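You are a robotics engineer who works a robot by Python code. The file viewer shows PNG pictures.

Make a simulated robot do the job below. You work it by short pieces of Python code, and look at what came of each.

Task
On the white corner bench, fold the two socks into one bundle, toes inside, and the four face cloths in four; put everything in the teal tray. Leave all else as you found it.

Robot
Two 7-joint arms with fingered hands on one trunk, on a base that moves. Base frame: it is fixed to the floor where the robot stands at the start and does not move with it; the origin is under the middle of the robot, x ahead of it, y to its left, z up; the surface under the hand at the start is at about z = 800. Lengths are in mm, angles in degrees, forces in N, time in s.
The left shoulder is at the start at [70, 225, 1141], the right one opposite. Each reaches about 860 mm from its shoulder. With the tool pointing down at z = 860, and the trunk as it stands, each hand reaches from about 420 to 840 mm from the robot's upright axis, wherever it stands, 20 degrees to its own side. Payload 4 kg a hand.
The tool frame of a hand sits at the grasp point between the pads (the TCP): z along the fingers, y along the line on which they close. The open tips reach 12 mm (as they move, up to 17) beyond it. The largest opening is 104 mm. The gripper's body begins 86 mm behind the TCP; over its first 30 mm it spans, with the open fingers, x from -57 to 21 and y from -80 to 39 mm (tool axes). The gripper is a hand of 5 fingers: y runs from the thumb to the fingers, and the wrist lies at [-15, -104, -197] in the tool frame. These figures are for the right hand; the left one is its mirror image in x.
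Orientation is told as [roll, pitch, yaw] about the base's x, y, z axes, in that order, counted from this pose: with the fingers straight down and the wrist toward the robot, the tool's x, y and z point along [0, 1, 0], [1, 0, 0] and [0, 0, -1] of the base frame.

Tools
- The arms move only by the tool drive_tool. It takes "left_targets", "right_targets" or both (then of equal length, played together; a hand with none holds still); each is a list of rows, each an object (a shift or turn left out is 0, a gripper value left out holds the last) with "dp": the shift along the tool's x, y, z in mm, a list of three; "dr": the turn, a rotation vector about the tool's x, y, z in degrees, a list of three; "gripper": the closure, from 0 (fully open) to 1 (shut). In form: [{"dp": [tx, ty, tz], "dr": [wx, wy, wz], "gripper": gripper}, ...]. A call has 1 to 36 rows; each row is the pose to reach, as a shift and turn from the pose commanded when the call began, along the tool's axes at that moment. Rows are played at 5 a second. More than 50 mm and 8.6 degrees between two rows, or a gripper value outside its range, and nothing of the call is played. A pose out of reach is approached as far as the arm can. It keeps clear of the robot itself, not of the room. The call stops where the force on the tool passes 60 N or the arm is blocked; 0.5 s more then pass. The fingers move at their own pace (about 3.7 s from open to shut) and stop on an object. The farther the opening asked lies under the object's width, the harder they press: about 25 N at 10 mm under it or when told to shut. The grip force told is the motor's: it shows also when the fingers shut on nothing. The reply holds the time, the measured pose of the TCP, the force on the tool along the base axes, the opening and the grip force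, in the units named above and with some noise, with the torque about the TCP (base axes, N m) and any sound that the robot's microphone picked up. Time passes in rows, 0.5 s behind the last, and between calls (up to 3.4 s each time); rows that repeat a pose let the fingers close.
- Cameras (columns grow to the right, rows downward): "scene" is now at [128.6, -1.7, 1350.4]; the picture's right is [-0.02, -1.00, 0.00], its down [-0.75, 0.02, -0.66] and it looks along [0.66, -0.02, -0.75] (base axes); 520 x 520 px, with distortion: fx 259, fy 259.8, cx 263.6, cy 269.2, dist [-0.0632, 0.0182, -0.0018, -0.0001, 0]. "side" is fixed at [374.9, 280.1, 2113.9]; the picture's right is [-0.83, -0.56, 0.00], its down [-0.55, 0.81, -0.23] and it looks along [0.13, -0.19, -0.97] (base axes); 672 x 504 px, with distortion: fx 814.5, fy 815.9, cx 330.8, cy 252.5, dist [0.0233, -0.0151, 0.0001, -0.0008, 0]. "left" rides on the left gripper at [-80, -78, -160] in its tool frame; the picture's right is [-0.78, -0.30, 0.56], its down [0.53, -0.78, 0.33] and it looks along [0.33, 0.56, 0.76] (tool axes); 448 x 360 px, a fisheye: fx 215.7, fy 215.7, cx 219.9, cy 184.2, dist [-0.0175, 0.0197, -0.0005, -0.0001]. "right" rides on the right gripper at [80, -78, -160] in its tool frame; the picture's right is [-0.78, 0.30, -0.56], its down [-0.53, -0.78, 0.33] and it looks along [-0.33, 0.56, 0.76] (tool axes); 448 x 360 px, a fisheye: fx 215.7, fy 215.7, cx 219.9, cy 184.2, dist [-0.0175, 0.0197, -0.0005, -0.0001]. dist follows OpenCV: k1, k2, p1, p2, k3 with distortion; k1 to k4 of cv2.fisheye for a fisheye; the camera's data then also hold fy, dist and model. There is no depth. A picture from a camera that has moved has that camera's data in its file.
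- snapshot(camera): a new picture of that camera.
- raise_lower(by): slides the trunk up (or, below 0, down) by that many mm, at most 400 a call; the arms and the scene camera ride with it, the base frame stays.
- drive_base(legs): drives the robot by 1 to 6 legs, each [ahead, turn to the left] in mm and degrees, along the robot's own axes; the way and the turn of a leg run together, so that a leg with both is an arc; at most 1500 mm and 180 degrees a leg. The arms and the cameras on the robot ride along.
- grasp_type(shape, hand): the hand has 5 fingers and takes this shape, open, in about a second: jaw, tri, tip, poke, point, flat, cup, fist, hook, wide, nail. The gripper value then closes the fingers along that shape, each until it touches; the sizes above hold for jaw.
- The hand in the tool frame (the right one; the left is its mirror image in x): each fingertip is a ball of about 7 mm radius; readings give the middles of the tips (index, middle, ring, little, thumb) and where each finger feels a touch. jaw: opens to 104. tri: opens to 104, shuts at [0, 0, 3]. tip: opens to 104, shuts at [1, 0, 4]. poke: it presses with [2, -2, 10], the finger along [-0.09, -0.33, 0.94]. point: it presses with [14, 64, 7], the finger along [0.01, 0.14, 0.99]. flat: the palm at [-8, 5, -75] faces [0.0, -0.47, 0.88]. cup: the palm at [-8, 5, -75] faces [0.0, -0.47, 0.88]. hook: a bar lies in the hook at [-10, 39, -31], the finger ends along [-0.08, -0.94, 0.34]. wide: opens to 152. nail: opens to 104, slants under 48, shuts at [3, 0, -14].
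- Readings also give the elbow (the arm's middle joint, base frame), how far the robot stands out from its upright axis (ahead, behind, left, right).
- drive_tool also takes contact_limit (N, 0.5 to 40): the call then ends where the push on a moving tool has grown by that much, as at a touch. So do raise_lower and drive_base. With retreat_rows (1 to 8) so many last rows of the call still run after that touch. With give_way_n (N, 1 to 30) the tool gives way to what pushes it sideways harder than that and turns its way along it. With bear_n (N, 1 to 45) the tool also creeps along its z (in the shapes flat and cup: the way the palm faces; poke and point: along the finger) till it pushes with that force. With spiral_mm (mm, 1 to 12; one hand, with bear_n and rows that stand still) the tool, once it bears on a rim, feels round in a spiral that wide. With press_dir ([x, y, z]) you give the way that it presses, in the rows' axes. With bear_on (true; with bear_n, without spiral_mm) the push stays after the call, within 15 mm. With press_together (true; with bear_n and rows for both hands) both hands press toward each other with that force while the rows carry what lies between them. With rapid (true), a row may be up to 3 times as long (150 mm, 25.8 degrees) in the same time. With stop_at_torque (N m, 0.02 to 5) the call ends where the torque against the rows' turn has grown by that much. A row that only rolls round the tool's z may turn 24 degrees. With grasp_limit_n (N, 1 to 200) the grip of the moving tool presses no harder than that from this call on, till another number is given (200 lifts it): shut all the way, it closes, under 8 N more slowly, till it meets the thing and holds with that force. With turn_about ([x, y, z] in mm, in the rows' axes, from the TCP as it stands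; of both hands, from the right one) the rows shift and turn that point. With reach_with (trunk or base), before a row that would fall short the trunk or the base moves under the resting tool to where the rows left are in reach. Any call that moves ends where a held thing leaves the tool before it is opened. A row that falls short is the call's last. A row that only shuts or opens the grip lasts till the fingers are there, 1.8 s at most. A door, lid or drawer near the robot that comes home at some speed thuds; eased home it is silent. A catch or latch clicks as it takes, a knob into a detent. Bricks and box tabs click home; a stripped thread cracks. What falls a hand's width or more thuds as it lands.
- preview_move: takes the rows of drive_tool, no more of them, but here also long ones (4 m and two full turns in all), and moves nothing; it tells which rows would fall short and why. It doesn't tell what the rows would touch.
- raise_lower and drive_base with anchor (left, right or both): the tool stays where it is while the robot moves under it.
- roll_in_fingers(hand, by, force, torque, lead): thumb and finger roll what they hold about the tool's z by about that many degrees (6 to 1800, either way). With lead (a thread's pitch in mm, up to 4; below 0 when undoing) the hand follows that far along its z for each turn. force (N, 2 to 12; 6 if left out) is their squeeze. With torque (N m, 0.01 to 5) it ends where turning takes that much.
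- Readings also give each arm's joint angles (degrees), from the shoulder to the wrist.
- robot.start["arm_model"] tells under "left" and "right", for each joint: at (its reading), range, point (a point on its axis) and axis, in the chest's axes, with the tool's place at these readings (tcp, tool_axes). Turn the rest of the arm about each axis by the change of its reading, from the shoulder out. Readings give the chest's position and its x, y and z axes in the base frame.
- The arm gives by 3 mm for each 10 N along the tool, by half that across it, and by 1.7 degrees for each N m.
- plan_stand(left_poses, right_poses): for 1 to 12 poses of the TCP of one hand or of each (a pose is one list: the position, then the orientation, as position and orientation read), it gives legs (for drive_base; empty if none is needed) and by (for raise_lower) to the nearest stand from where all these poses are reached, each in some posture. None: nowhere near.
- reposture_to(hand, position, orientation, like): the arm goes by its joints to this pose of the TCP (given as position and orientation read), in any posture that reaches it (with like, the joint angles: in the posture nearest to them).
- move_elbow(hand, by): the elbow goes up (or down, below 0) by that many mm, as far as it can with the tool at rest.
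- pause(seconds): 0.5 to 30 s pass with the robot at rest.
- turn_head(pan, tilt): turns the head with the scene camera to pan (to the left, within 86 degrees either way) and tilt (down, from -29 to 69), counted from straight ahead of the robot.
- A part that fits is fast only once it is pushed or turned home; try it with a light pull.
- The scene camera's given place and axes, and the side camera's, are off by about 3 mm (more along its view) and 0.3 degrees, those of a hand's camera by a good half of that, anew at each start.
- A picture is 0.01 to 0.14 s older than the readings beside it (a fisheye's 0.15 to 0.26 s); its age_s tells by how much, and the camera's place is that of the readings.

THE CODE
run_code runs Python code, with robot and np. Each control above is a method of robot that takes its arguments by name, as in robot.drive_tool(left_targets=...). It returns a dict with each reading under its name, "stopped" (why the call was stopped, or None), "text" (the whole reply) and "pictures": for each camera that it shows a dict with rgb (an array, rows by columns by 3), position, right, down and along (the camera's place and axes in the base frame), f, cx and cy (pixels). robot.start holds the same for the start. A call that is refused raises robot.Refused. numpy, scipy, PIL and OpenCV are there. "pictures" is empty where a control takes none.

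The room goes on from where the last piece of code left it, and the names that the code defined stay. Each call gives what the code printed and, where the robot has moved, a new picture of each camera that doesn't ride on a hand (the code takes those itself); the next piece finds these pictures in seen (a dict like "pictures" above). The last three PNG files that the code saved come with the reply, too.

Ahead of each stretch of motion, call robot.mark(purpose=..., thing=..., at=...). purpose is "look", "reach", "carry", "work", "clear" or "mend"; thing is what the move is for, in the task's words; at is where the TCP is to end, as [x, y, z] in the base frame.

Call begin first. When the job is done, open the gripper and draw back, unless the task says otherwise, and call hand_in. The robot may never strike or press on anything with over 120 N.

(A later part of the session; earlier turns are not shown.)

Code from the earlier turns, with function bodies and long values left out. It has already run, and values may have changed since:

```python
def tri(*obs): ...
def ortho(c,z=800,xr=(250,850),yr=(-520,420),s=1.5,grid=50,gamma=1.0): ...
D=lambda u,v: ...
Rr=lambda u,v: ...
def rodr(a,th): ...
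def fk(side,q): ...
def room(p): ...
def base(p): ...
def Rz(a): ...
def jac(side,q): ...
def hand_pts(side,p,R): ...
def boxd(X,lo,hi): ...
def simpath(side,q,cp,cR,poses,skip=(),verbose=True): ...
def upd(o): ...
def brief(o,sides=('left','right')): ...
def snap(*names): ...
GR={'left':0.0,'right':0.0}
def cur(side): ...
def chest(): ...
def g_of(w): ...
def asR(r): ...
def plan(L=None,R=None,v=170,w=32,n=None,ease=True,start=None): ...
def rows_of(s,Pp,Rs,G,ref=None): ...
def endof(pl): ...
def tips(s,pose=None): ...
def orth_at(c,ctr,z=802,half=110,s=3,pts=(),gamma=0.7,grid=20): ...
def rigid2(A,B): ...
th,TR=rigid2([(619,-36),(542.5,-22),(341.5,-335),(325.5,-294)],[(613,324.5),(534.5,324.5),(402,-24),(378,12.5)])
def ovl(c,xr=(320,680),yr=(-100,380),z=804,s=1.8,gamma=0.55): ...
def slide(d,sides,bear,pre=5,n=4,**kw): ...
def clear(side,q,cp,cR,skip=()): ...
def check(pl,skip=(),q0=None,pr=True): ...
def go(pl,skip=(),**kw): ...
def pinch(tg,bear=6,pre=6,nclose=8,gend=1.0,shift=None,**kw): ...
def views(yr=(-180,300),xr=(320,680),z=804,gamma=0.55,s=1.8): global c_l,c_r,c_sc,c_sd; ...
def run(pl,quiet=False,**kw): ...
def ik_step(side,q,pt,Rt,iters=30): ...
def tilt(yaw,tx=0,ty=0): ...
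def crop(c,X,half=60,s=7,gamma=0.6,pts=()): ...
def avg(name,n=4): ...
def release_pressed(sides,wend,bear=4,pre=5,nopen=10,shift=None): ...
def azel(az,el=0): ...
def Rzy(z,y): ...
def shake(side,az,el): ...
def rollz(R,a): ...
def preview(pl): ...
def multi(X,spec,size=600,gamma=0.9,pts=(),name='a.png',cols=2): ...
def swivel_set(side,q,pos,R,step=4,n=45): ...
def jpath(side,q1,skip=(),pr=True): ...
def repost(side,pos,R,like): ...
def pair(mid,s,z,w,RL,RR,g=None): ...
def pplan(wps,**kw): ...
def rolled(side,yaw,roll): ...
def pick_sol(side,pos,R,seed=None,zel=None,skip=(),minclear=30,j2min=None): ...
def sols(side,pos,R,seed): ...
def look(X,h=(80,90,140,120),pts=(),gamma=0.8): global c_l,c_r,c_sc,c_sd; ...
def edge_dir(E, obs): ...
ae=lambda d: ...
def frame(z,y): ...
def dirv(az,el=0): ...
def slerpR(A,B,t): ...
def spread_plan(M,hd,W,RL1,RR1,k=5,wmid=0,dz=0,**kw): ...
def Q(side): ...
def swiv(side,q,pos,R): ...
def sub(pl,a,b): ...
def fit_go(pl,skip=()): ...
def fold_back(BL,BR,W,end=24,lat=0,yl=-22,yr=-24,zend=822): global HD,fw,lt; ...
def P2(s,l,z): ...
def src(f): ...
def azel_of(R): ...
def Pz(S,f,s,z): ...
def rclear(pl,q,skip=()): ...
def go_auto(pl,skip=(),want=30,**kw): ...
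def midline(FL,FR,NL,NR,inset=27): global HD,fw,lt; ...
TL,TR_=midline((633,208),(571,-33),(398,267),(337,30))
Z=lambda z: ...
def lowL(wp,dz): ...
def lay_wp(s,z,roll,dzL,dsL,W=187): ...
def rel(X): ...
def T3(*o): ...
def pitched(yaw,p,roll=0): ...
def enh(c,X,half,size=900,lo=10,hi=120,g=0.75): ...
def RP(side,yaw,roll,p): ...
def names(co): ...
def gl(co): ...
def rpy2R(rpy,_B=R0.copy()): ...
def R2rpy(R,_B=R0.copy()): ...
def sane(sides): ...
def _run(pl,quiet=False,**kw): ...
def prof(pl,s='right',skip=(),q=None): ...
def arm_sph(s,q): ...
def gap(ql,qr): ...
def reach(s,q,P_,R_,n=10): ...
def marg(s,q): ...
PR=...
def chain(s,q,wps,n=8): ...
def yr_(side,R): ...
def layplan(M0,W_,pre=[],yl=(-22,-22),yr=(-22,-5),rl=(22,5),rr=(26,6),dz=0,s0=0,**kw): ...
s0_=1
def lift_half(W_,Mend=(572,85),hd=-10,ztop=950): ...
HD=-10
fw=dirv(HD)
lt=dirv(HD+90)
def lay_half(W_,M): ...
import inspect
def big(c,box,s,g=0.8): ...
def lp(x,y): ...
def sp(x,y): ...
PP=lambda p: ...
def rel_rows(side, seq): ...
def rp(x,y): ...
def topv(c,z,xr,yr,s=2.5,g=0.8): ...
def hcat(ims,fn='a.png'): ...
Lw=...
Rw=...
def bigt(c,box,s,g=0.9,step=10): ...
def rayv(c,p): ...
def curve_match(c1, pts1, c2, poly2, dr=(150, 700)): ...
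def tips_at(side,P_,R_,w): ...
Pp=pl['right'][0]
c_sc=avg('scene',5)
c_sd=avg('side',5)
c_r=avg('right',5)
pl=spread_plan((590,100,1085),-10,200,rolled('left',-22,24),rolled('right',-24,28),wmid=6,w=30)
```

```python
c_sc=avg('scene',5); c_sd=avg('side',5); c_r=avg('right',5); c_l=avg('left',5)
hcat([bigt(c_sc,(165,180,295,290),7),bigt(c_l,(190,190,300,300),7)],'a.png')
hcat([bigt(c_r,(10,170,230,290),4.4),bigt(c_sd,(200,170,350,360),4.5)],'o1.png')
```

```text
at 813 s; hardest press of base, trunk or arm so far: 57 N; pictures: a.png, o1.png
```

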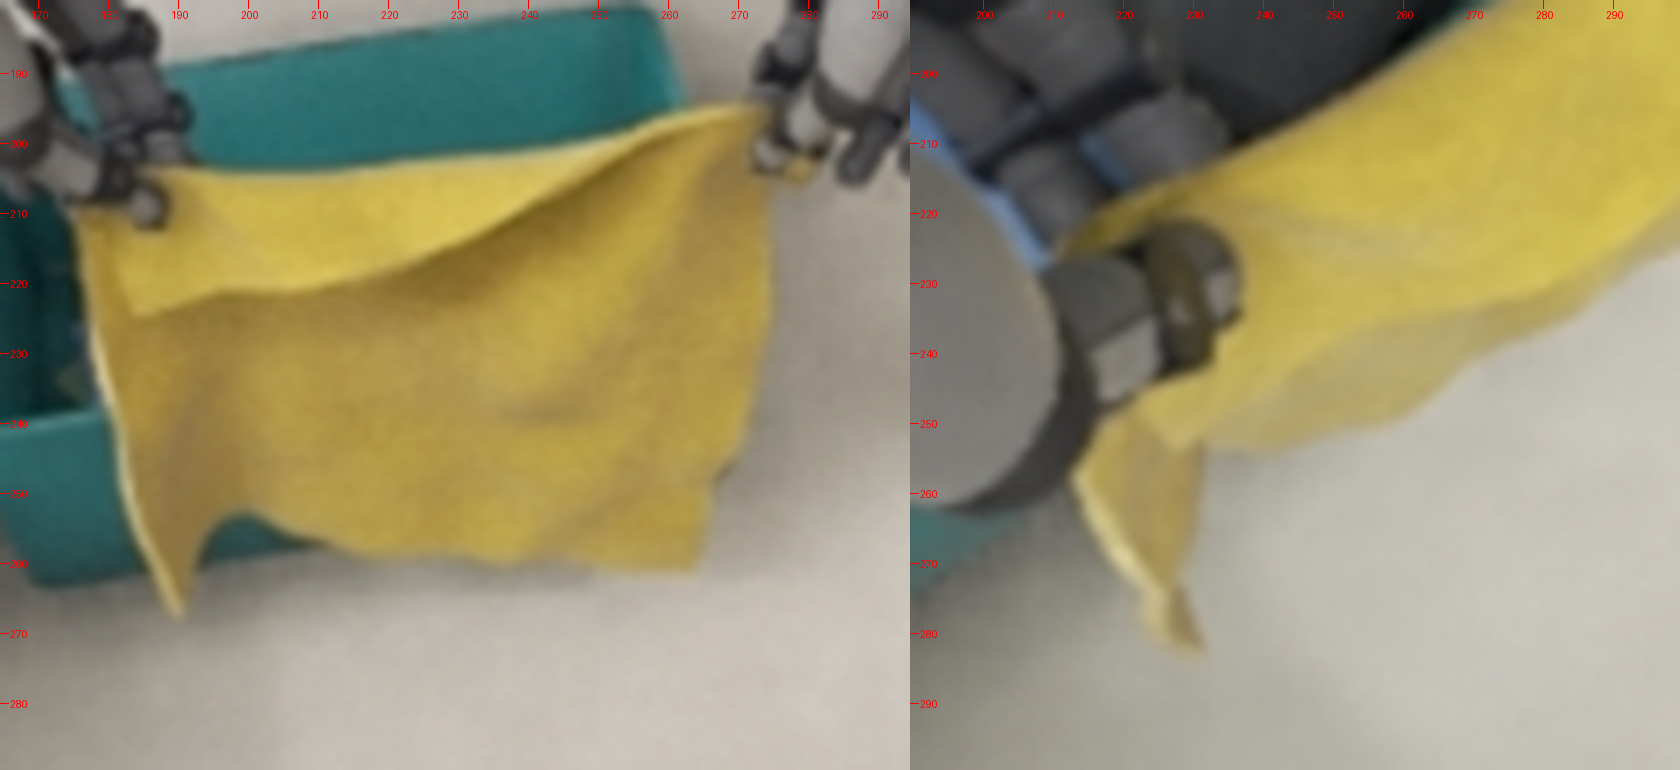

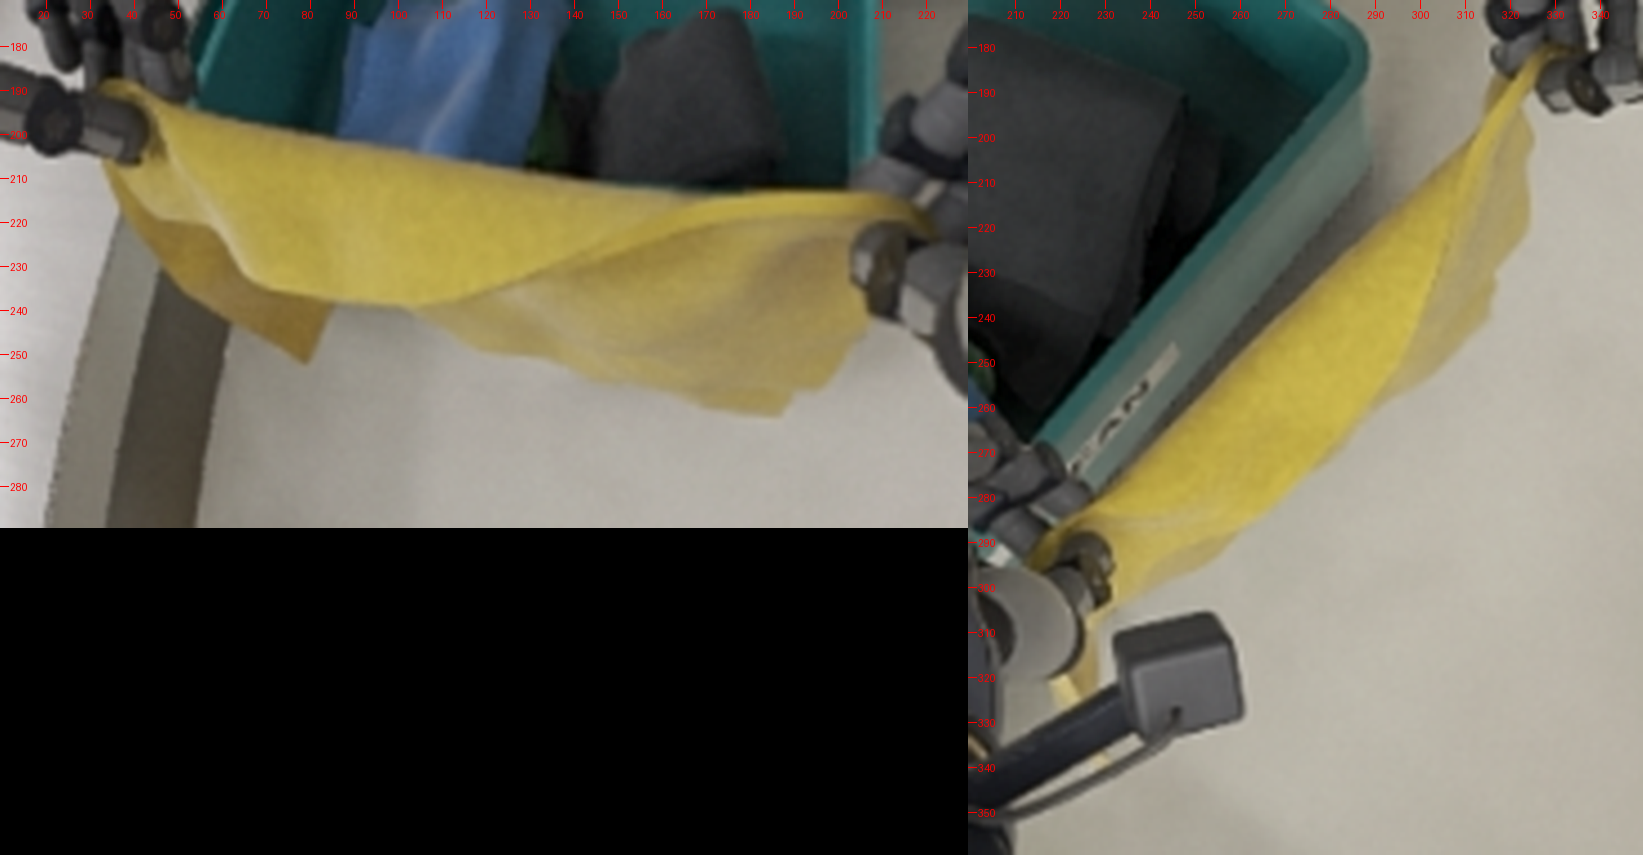

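```python
for nm,obs in [('A',[(c_sc,(183.5,224.5)),(c_l,(228,254))]),('D',[(c_sc,(190,267.5)),(c_l,(231.7,283)),(c_r,(79.5,252.3))]),('C',[(c_sc,(264,261)),(c_r,(186.5,264)),(c_sd,(316,239))])]:
    X,e=tri(*obs); print(nm,np.round(X),np.round(e,1))
print('bottom edge'); curve_match(c_sc,[(216,258.5),(236,260),(250,260.5)],c_r,[(103,240),(120,249.5),(135,252),(145,256),(160,259),(170,263),(186,264)],dr=(400,800))
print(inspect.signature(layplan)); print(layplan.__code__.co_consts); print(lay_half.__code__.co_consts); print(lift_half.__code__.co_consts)
print(HD,fw,lt,s0_)
```

```text
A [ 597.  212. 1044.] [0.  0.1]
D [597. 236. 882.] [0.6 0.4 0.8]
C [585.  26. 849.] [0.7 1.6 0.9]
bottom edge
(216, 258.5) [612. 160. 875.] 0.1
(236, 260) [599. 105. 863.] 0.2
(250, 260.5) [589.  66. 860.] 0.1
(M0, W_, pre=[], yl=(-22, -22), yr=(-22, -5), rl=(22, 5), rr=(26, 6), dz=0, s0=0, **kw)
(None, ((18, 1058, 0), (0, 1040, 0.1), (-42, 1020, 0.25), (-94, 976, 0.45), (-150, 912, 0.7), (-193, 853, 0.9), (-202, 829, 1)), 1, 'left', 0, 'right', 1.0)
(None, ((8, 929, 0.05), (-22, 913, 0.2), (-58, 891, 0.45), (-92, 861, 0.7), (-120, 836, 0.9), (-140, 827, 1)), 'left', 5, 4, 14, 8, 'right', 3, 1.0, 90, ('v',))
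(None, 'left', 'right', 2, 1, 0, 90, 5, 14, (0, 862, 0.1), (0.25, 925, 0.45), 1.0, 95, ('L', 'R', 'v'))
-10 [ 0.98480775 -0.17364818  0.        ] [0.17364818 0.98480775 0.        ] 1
at 813 s; hardest press of base, trunk or arm so far: 57 N; pictures: none, as the robot has not moved
```

```python
def lay2(M0,W,kl=1.0,kr=1.0,yl=(-20,-22),yr=(-14,-8),rl=(20,11),rr=(22,7),zend=829,v=115,wp=None):
    wp=wp or [(10,1048,0),(0,1038,.1),(-28,1030,.2),(-54,1013,.3),(-98,972,.47),(-150,912,.7),(-193,853,.9),(-202,829,1)]
    M0=np.array(M0,float); L=[];R=[]
    for s,z,f in wp:
        pl_=M0+fw*s*kl+lt*W/2; pl_[2]=zend+(z-829)*kl
        pr_=M0+fw*s*kr-lt*W/2; pr_[2]=zend+(z-829)*kr
        L.append((pl_,rolled('left',yl[0]+(yl[1]-yl[0])*f,rl[0]+(rl[1]-rl[0])*f),1.0))
        R.append((pr_,rolled('right',yr[0]+(yr[1]-yr[0])*f,rr[0]+(rr[1]-rr[0])*f),1.0))
    return plan(L=L,R=R,v=v)
pl=lay2((598,100,0),196,kl=0.845,yr=(-21,-10),rr=(26,8),rl=(22,11))
check(pl); prof(pl,'right'); prof(pl,'left')
print(np.round(np.linalg.norm(pl['left'][0]-pl['right'][0],axis=1)))
print(np.round(np.c_[pl['left'][0],pl['right'][0]]))
```

```text
left rows 19 maxerr 0.2 q [1, 59, -50, 129, 3, -56, 78] elb [ 320.  612. 1091.] worst ('counter', 57, 18) min|j6| 56
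right rows 19 maxerr 0.1 q [29, 29, -78, 117, 3, -73, 72] elb [  88. -236. 1015.] worst ('wallR', 20, 13) min|j6| 73
hands gap min 54 at 18 OK
[('wallR', 43), ('wallR', 45), ('brk', 48), ('wallR', 50), ('wallR', 50), ('wallR', 47), ('wallR', 41), ('wallR', 36), ('wallR', 32), ('wallR', 29), ('wallR', 26), ('wallR', 24), ('wallR', 22), ('wallR', 21), ('wallR', 20), ('wallR', 20), ('wallR', 20), ('wallR', 22), ('wallR', 23), ('wallR', 24)]
[('trayF', 159), ('trayF', 149), ('trayF', 131), ('trayF', 110), ('trayF', 92), ('trayF', 82), ('trayF', 86), ('trayF', 89), ('trayF', 92), ('trayF', 94), ('trayF', 99), ('count', 103), ('count', 96), ('count', 90), ('count', 85), ('count', 78), ('count', 73), ('count', 67), ('count', 60), ('count', 57)]
[199. 198. 199. 199. 199. 199. 198. 198. 198. 198. 198. 198. 198. 198.
 198. 198. 198. 198. 198.]
[[6.120e+02 1.970e+02 1.075e+03 5.780e+02 1.000e+00 1.083e+03]
 [6.180e+02 1.960e+02 1.058e+03 5.850e+02 1.000e+00 1.076e+03]
 [6.220e+02 1.950e+02 1.037e+03 5.900e+02 1.000e+00 1.065e+03]
 [6.230e+02 1.950e+02 1.018e+03 5.910e+02 2.000e+00 1.051e+03]
 [6.130e+02 1.970e+02 1.005e+03 5.780e+02 4.000e+00 1.037e+03]
 [5.940e+02 2.000e+02 1.000e+03 5.560e+02 8.000e+00 1.031e+03]
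 [5.770e+02 2.030e+02 9.900e+02 5.370e+02 1.100e+01 1.020e+03]
 [5.630e+02 2.060e+02 9.780e+02 5.190e+02 1.400e+01 1.006e+03]
 [5.480e+02 2.080e+02 9.650e+02 5.020e+02 1.700e+01 9.900e+02]
 [5.350e+02 2.110e+02 9.510e+02 4.860e+02 2.000e+01 9.740e+02]
 [5.220e+02 2.130e+02 9.370e+02 4.710e+02 2.300e+01 9.570e+02]
 [5.090e+02 2.150e+02 9.230e+02 4.560e+02 2.600e+01 9.400e+02]
 [4.970e+02 2.170e+02 9.080e+02 4.420e+02 2.800e+01 9.230e+02]
 [4.850e+02 2.190e+02 8.930e+02 4.280e+02 3.100e+01 9.050e+02]
 [4.730e+02 2.220e+02 8.780e+02 4.130e+02 3.300e+01 8.870e+02]
 [4.620e+02 2.240e+02 8.620e+02 4.000e+02 3.500e+01 8.680e+02]
 [4.530e+02 2.250e+02 8.470e+02 3.890e+02 3.700e+01 8.500e+02]
 [4.490e+02 2.260e+02 8.350e+02 3.840e+02 3.800e+01 8.360e+02]
 [4.470e+02 2.260e+02 8.290e+02 3.820e+02 3.900e+01 8.290e+02]]
at 813 s; hardest press of base, trunk or arm so far: 57 N; pictures: none, as the robot has not moved
```

```python
np.set_printoptions(suppress=True)
pl=lay2((598,100,0),196,kl=0.845,yr=(-21,-9),rr=(26,7),rl=(22,15))
ck=check(pl)
robot.mark(purpose='work',thing='yellow face cloth',at=[447,226,829])
r=go(pl)
views(yr=(-80,320),xr=(330,690),gamma=1.0,s=2.2)
```

```text
left rows 19 maxerr 0.2 q [-2, 61, -47, 128, 4, -50, 79] elb [ 315.  620. 1098.] worst ('counter', 49, 18) min|j6| 50
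right rows 19 maxerr 0.1 q [30, 29, -78, 117, 3, -74, 71] elb [  91. -236. 1016.] worst ('wallR', 20, 13) min|j6| 74
hands gap min 65 at 18 OK
left rows 19 maxerr 0.2 q [-2, 61, -47, 128, 4, -50, 79] elb [ 315.  620. 1098.] worst ('counter', 49, 18) min|j6| 50
right rows 19 maxerr 0.1 q [30, 29, -78, 117, 3, -74, 71] elb [  91. -236. 1016.] worst ('wallR', 20, 13) min|j6| 74
hands gap min 65 at 18 OK
t 817.2 stopped: None
  left [446.8, 225.8, 829.1] [-14.9, 0.0, -21.7] F [1.9, 0.3, -0.1] w 4.1 gf 14.7 q [-2, 60, -46, 128, 4, -50, 79] elb [314.0, 619.0, 1097.0]
  right [381.6, 39.8, 829.1] [7.1, 0.1, -9.2] F [0.9, -1.4, 0.8] w 3.0 gf 13.9 q [30, 29, -78, 117, 3, -74, 72] elb [92.0, -235.0, 1016.0]
  * left joints allow a turn about the tool's z of: [40.0, -70.0]
  * right joints allow a turn about the tool's z of: [60.0, -70.0]
  * hardest press of base, trunk or arm so far: 57 N
  * stops so far: 3
at 817 s; hardest press of base, trunk or arm so far: 57 N; pictures: scene, side, hands.png, o1.png
```

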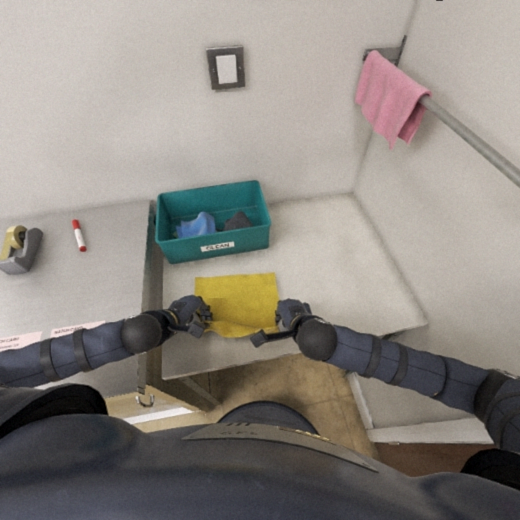

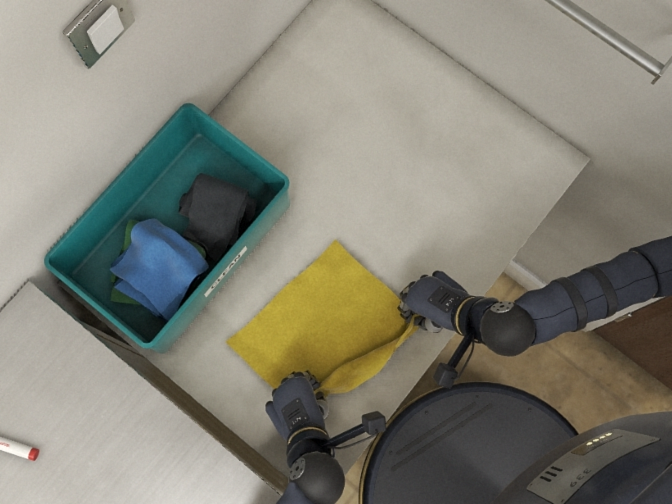

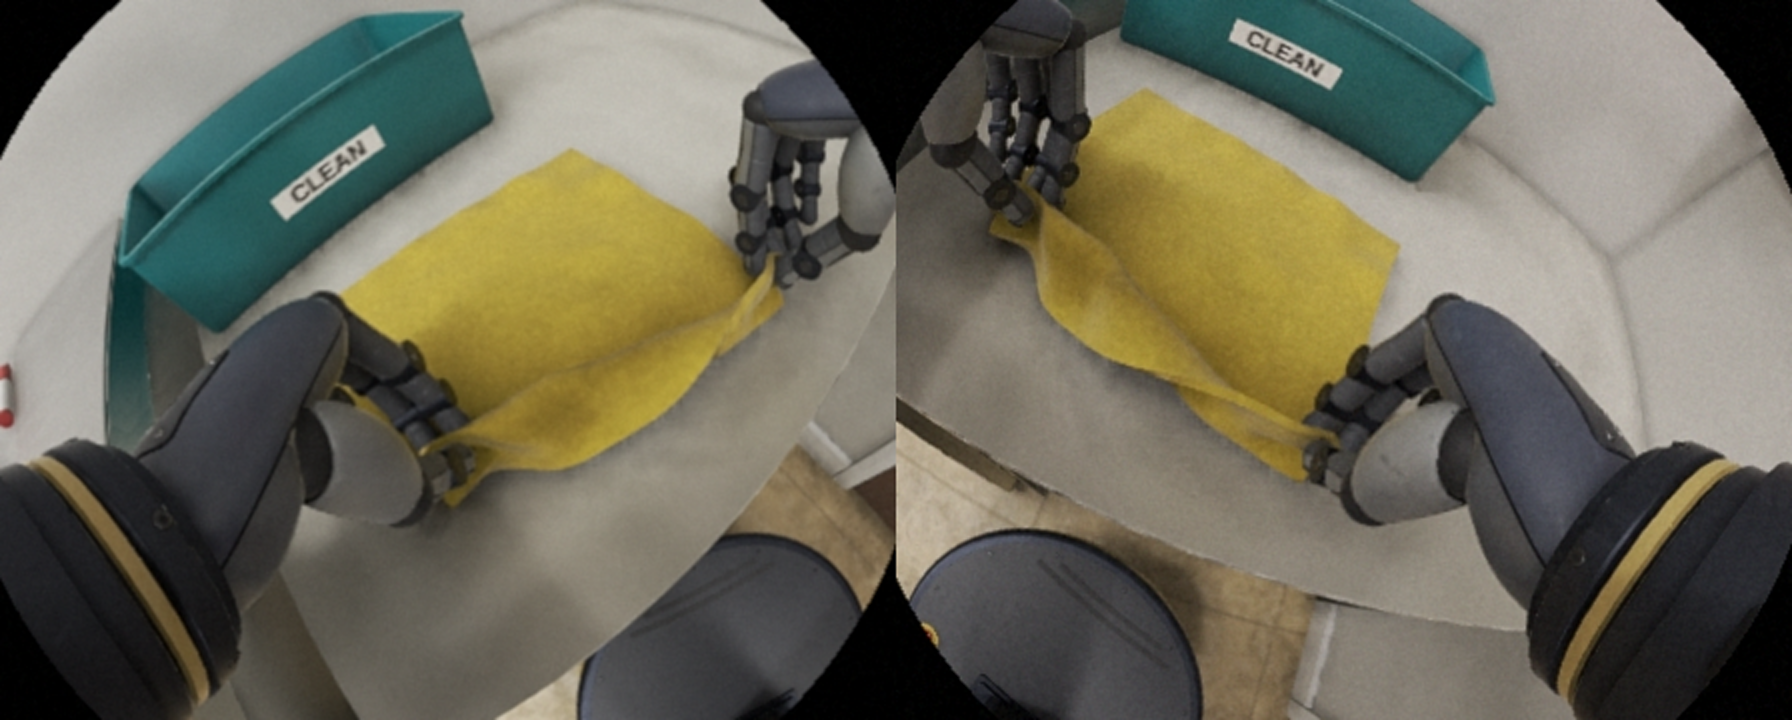

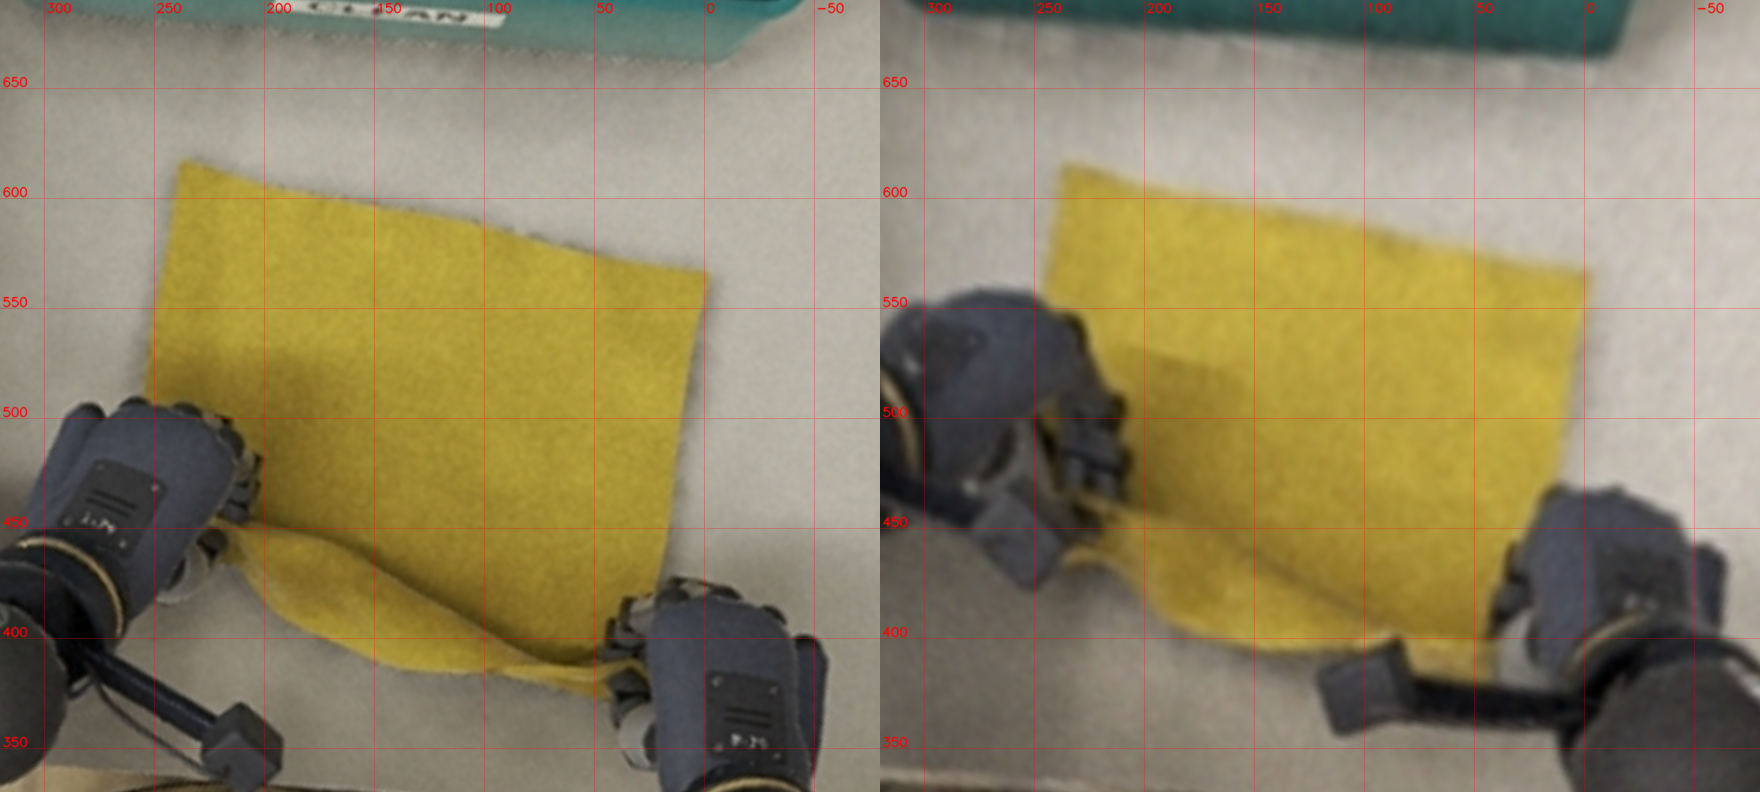

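```python
FL=np.array([617,238,804.]); FR=np.array([566,-2,804.])
dl=np.array([np.cos(np.radians(-8.3)),np.sin(np.radians(-8.3)),0]); dr_=np.array([np.cos(np.radians(-9.0)),np.sin(np.radians(-9.0)),0])
NL=FL-dl*245; NR=FR-dr_*245
ml=midline(FL,FR,NL,NR); print(ml)
PL,RL_=cur('left'); PR,RR_=cur('right')
TL=FL-dl*109-lt*27; TR=FR-dr_*109+lt*27
print(TL,TR,np.linalg.norm(TL-TR))
def at(P,z): P=np.array(P,float).copy(); P[2]=z; return P
Lw=[(at(PL-fw*14,824),rolled('left',-21,12),g_of(20)),(at(PL-fw*34,824),rolled('left',-20,11),g_of(38)),(at(PL-fw*36,850),rolled('left',-20,10),g_of(46))]
Rw=[(at(PR-fw*16,826),rolled('right',-8,7),g_of(18)),(at(PR-fw*46,826),rolled('right',-6,7),g_of(30)),(at(PR-fw*54,850),rolled('right',-5,7),g_of(42))]
pl=plan(L=Lw,R=Rw,n=11,ease=False)
check(pl)
print(np.round(np.c_[pl['left'][0],pl['right'][0]]),np.round(pl['left'][2],2))
```

```text
Traceback (most recent call last):
  File "code387", line 4, in <module>
    ml=midline(FL,FR,NL,NR); print(ml)
  File "code167", line 6, in midline
    return np.r_[a,0]-lt*inset, np.r_[b,0]+lt*inset
           ~~~~~~~~~~^~~~~~~~~
ValueError: operands could not be broadcast together with shapes (4,) (3,)
at 817 s; hardest press of base, trunk or arm so far: 57 N; pictures: none, as the robot has not moved
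```

```python
PL,RL_=cur('left'); PR,RR_=cur('right')
TL=FL-dl*109-lt*27; TR=FR-dr_*109+lt*27
print(TL,TR,np.linalg.norm(TL-TR))
def at(P,z): P=np.array(P,float).copy(); P[2]=z; return P
def rows(side,seq):
    # seq: (row index,pos,R,closure): piecewise-linear by row number, from the present pose
    P0,Rc=cur(side); pts=[(0,P0,Rc,GR[side])]+list(seq); Pp=[];Rs=[];G=[]
    for (i0,p0,r0,g0),(i1,p1,r1,g1) in zip(pts[:-1],pts[1:]):
        for k in range(i0+1,i1+1):
            f=(k-i0)/(i1-i0); Pp.append(np.array(p0,float)*(1-f)+np.array(p1,float)*f); Rs.append(slerpR(r0,r1,f)); G.append(g0*(1-f)+g1*f)
    return (np.array(Pp),Rs,np.array(G))
print(GR)
pl={'left':rows('left',[(4,at(PL-fw*12,824),rolled('left',-21,12),g_of(20)),(8,at(PL-fw*34,824),rolled('left',-20,11),g_of(40)),(10,at(PL-fw*36,850),rolled('left',-20,10),g_of(46))]),
    'right':rows('right',[(4,at(PR-fw*10,826),rolled('right',-8,7),g_of(18)),(8,at(PR-fw*46,826),rolled('right',-6,7),g_of(30)),(10,at(PR-fw*54,850),rolled('right',-5,7),g_of(40))])}
check(pl)
```

```text
[503.52004045 227.32654941 804.        ] [463.96361942  41.45963319 804.        ] 190.02952662768732
{'left': 1.0, 'right': 1.0}
left rows 10 maxerr 0.1 q [-5, 59, -47, 137, -3, -63, 80] elb [ 302.  620. 1091.] worst ('counter', 50, 0) min|j6| 52
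right rows 10 maxerr 0.1 q [27, 33, -81, 128, 0, -78, 71] elb [  68. -247. 1019.] worst ('wallR', 11, 9) min|j6| 73
hands gap min 54 at 3 OK
at 817 s; hardest press of base, trunk or arm so far: 57 N; pictures: none, as the robot has not moved
```

```python
RLm=rolled('left',-19,5); RRm=rolled('right',-1,5)
pl={'left':rows('left',[(4,at(PL-fw*12,824),rolled('left',-21,12),g_of(20)),(8,at(PL-fw*34,824),rolled('left',-20,11),g_of(40)),(9,at(PL-fw*35,840),rolled('left',-20,10),g_of(44)),(10,at(PL-fw*26,858),rolled('left',-20,9),g_of(46)),(11,at(PL+fw*0,866),rolled('left',-20,8),g_of(48)),(13,at(TL-fw*10,852),RLm,g_of(48)),(14,at(TL,838),RLm,g_of(48))]),
    'right':rows('right',[(4,at(PR-fw*10,826),rolled('right',-8,7),g_of(18)),(8,at(PR-fw*46,826),rolled('right',-6,7),g_of(30)),(9,at(PR-fw*50,842),rolled('right',-5,7),g_of(36)),(10,at(PR-fw*36,860),rolled('right',-4,7),g_of(42)),(11,at(PR+fw*0,866),rolled('right',-3,6),g_of(46)),(13,at(TR-fw*14,852),RRm,g_of(48)),(14,at(TR,838),RRm,g_of(48))])}
robot.mark(purpose='reach',thing='yellow face cloth',at=[504,227,838])
r=go(pl)
views(yr=(-80,320),xr=(310,670),gamma=1.0,s=2.2)
```

```text
left rows 14 maxerr 0.1 q [8, 55, -46, 124, 9, -64, 69] elb [ 336.  589. 1075.] worst ('counter', 50, 0) min|j6| 52
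right rows 14 maxerr 0.1 q [40, 22, -77, 104, 15, -67, 59] elb [ 154. -223. 1035.] worst ('wallR', 10, 9) min|j6| 67
hands gap min 27 at 13 OK
t 820.6 stopped: None
  left [503.7, 226.9, 838.2] [-5.2, -0.1, -19.4] F [1.0, 0.5, 0.7] w 46.6 gf 0.0 q [8, 55, -46, 124, 9, -63, 69] elb [337.0, 590.0, 1076.0]
  right [465.1, 41.4, 837.7] [5.1, 0.1, -1.2] F [-0.9, -1.2, -0.3] w 47.7 gf 0.0 q [40, 22, -78, 104, 16, -67, 60] elb [157.0, -224.0, 1037.0]
  * left joints allow a turn about the tool's z of: [50.0, -90.0]
  * right joints allow a turn about the tool's z of: [80.0, -210.0]
  * hardest press of base, trunk or arm so far: 57 N
  * stops so far: 3
at 821 s; hardest press of base, trunk or arm so far: 57 N; pictures: scene, side, hands.png, o1.png
```

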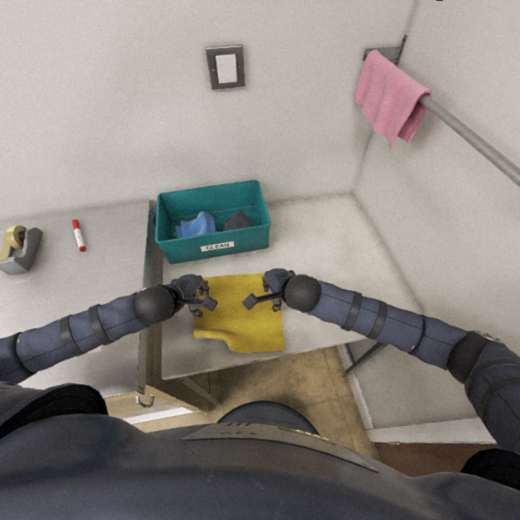

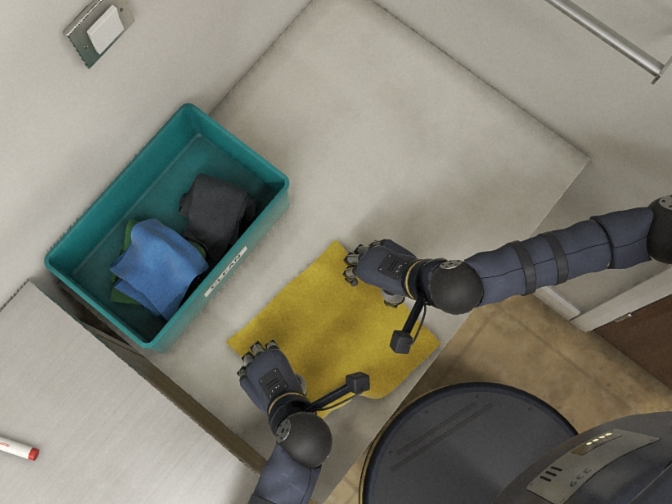

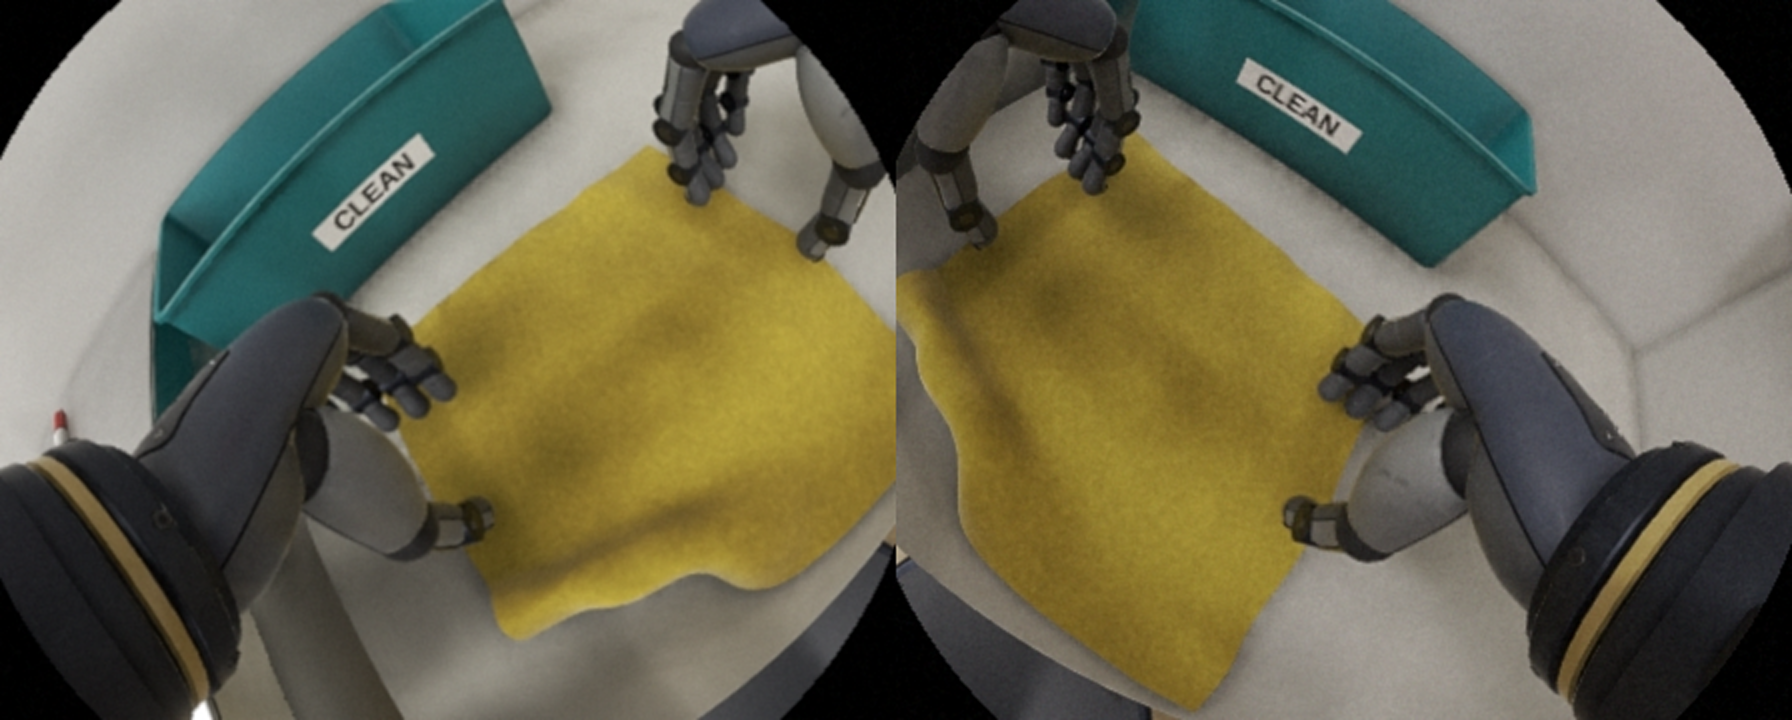

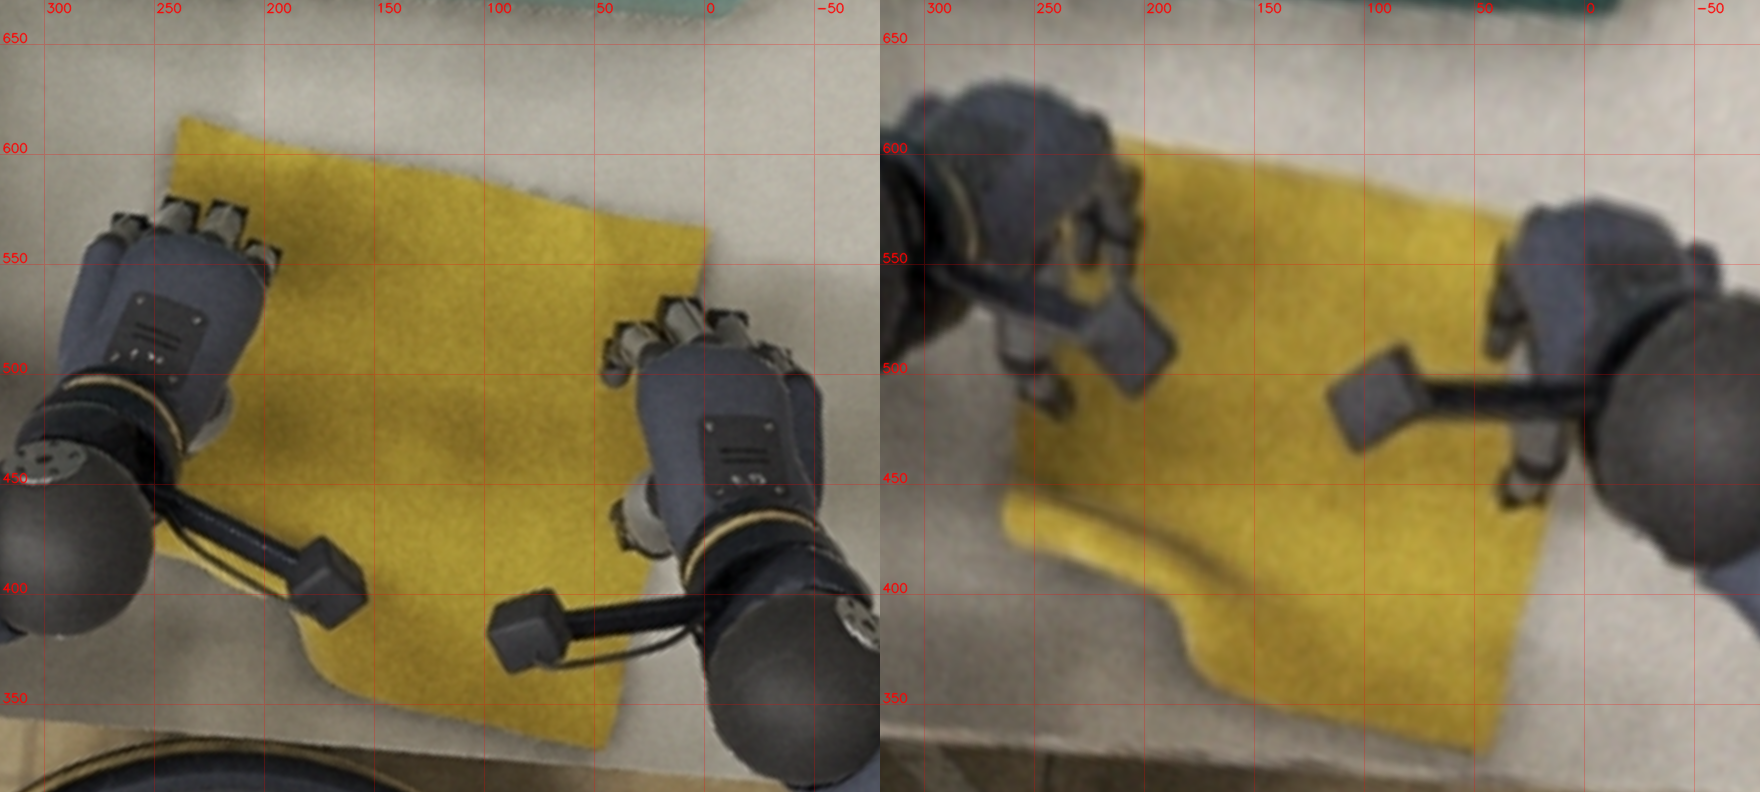

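```python
robot.mark(purpose='work',thing='yellow face cloth',at=[504,227,815])
r=pinch({'left':[504,227,818],'right':[464.5,41.5,818]},bear=7,pre=7,nclose=10,grasp_limit_n=15)
views(yr=(-80,320),xr=(310,670),gamma=1.0,s=2.2)
```

```text
t 825.5 stopped: None
  left [503.9, 225.5, 813.8] [-5.4, -0.6, -19.5] F [2.3, 0.7, 7.1] w 14.1 gf 15.0 q [6, 53, -47, 120, 6, -60, 70] elb [330.0, 585.0, 1065.0]
  right [464.9, 43.1, 814.4] [5.0, -0.5, -1.1] F [0.2, -0.6, 7.5] w 11.5 gf 14.9 q [38, 21, -78, 100, 13, -63, 60] elb [151.0, -217.0, 1028.0]
  * left_mean force: [2.04, 1.38, 6.35]
  * right_mean force: [-0.17, -1.54, 6.94]
  * left joints allow a turn about the tool's z of: [50.0, -90.0]
  * right joints allow a turn about the tool's z of: [80.0, -50.0]
  * hardest press of base, trunk or arm so far: 57 N
  * stops so far: 3
at 825 s; hardest press of base, trunk or arm so far: 57 N; pictures: scene, side, hands.png, o1.png
```

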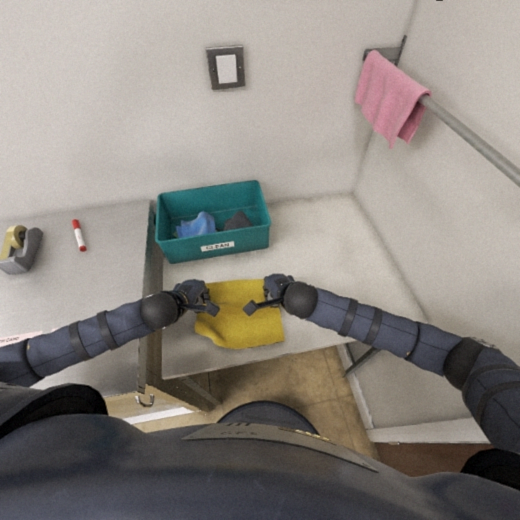

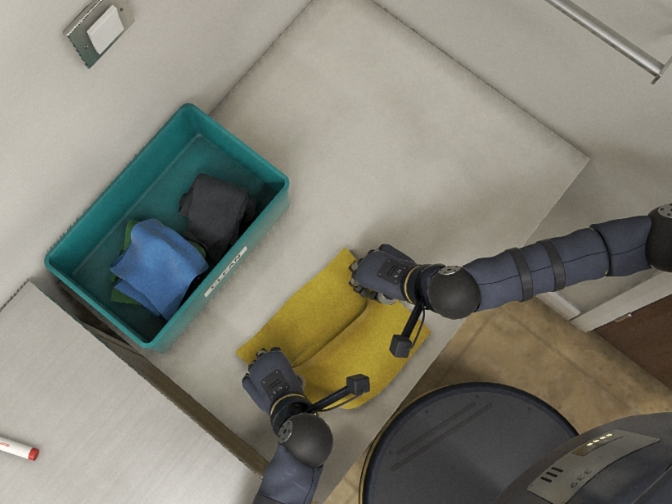

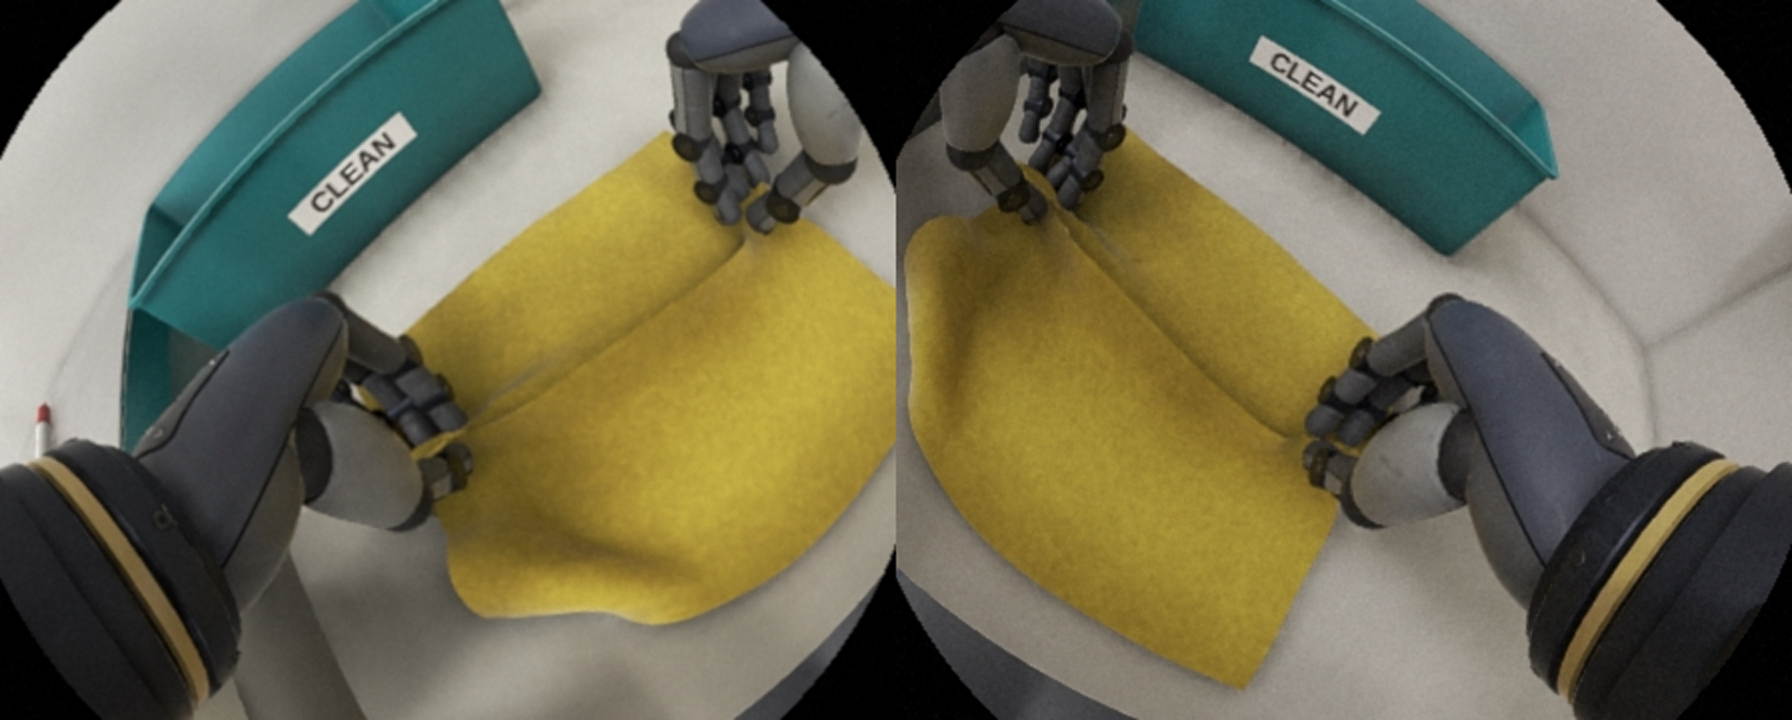

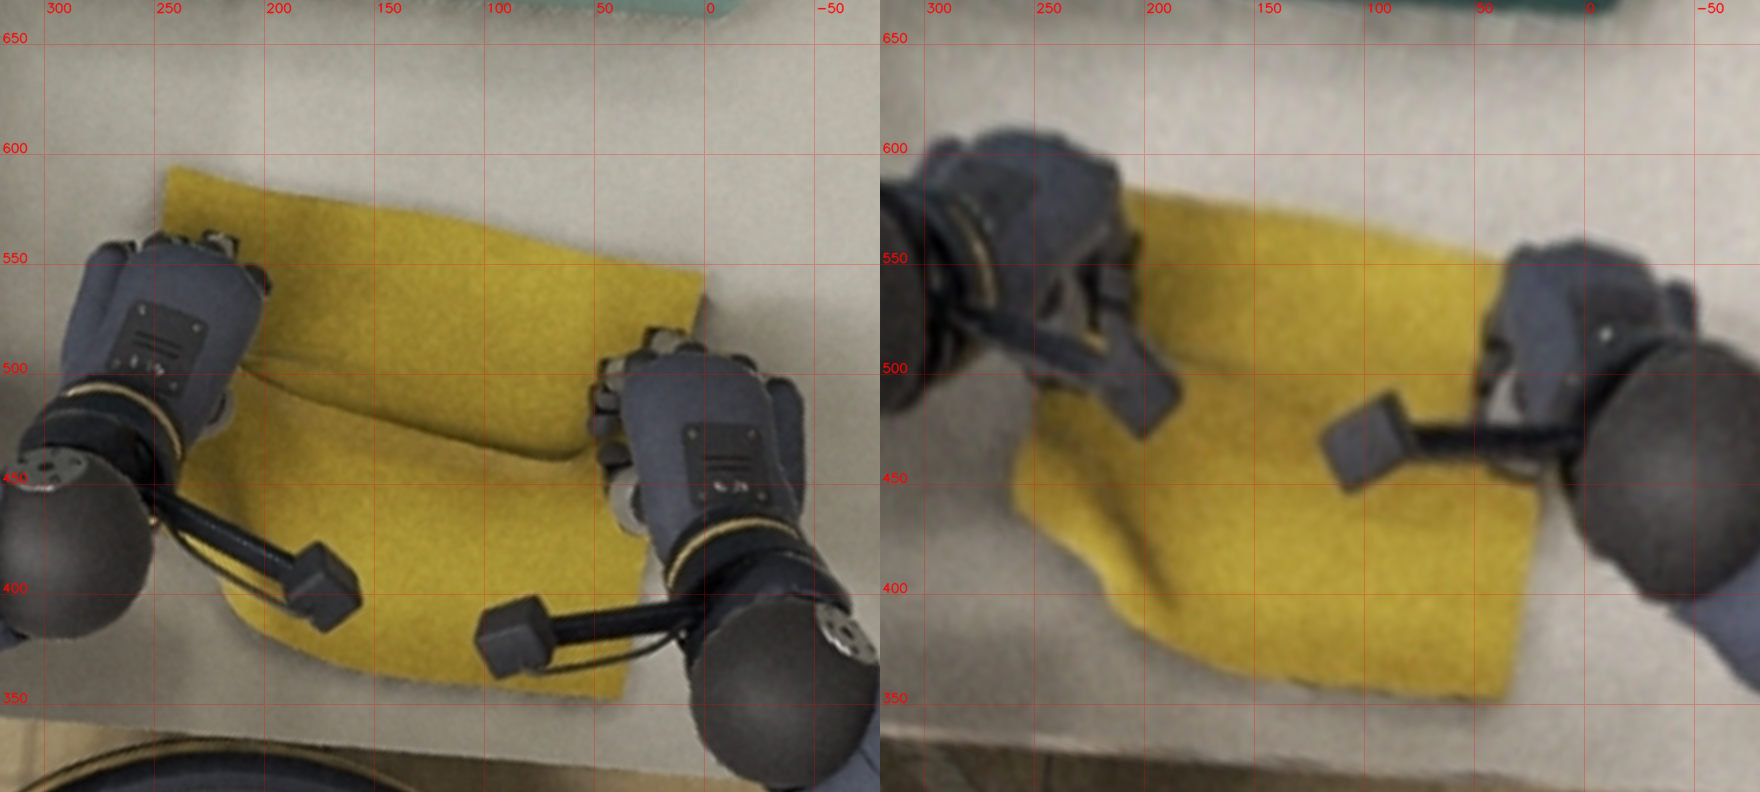

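```python
pl=lift_half(184)
check(pl); print(np.round(np.c_[pl['left'][0],pl['right'][0]]))
```

```text
left rows 12 maxerr 0.1 q [26, 51, -38, 120, 32, -72, 63] elb [ 394.  548. 1083.] worst ('trayF', 56, 11) min|j6| 61
right rows 12 maxerr 0.1 q [51, 20, -64, 97, 33, -70, 57] elb [ 200. -234. 1081.] worst ('wallR', 32, 7) min|j6| 64
hands gap min 26 at 0 OK
[[504. 225. 820. 465.  44. 821.]
 [503. 225. 834. 465.  44. 834.]
 [503. 225. 853. 465.  44. 853.]
 [504. 224. 872. 466.  44. 872.]
 [509. 221. 894. 472.  41. 894.]
 [516. 217. 913. 480.  36. 913.]
 [525. 212. 926. 490.  31. 926.]
 [536. 205. 935. 502.  24. 935.]
 [551. 197. 943. 518.  16. 943.]
 [568. 187. 948. 536.   6. 948.]
 [581. 179. 950. 549.  -2. 950.]
 [588. 176. 950. 556.  -6. 950.]]
at 825 s; hardest press of base, trunk or arm so far: 57 N; pictures: none, as the robot has not moved
```

```python
robot.mark(purpose='work',thing='yellow face cloth',at=[588,176,950])
r=go(pl)
c_sc=avg('scene',5); c_sd=avg('side',5); c_r=avg('right',5); c_l=avg('left',5)
hcat([bigt(c_sc,(180,205,300,295),7),bigt(c_sd,(210,180,370,360),4)],'a.png')
hcat([bigt(c_l,(170,100,400,300),3.8),bigt(c_r,(0,100,250,300),3.8)],'o1.png')
```

```text
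left rows 12 maxerr 0.1 q [26, 51, -38, 120, 32, -72, 63] elb [ 394.  548. 1083.] worst ('trayF', 56, 11) min|j6| 61
right rows 12 maxerr 0.1 q [51, 20, -64, 97, 33, -70, 57] elb [ 200. -234. 1081.] worst ('wallR', 32, 7) min|j6| 64
hands gap min 26 at 0 OK
t 828.4 stopped: None
  left [588.9, 176.4, 945.4] [-13.7, 0.3, -14.5] F [0.2, 1.2, -0.6] w 11.1 gf 15.1 q [26, 50, -38, 120, 31, -72, 64] elb [393.0, 547.0, 1082.0]
  right [556.0, -6.2, 944.9] [13.9, 0.4, -9.8] F [-0.4, -1.0, -0.6] w 7.0 gf 14.9 q [50, 20, -64, 97, 33, -69, 56] elb [199.0, -233.0, 1078.0]
  * left joints allow a turn about the tool's z of: [220.0, -110.0]
  * right joints allow a turn about the tool's z of: [140.0, -140.0]
  * hardest press of base, trunk or arm so far: 57 N
  * stops so far: 3
at 830 s; hardest press of base, trunk or arm so far: 57 N; pictures: scene, side, a.png, o1.png
```

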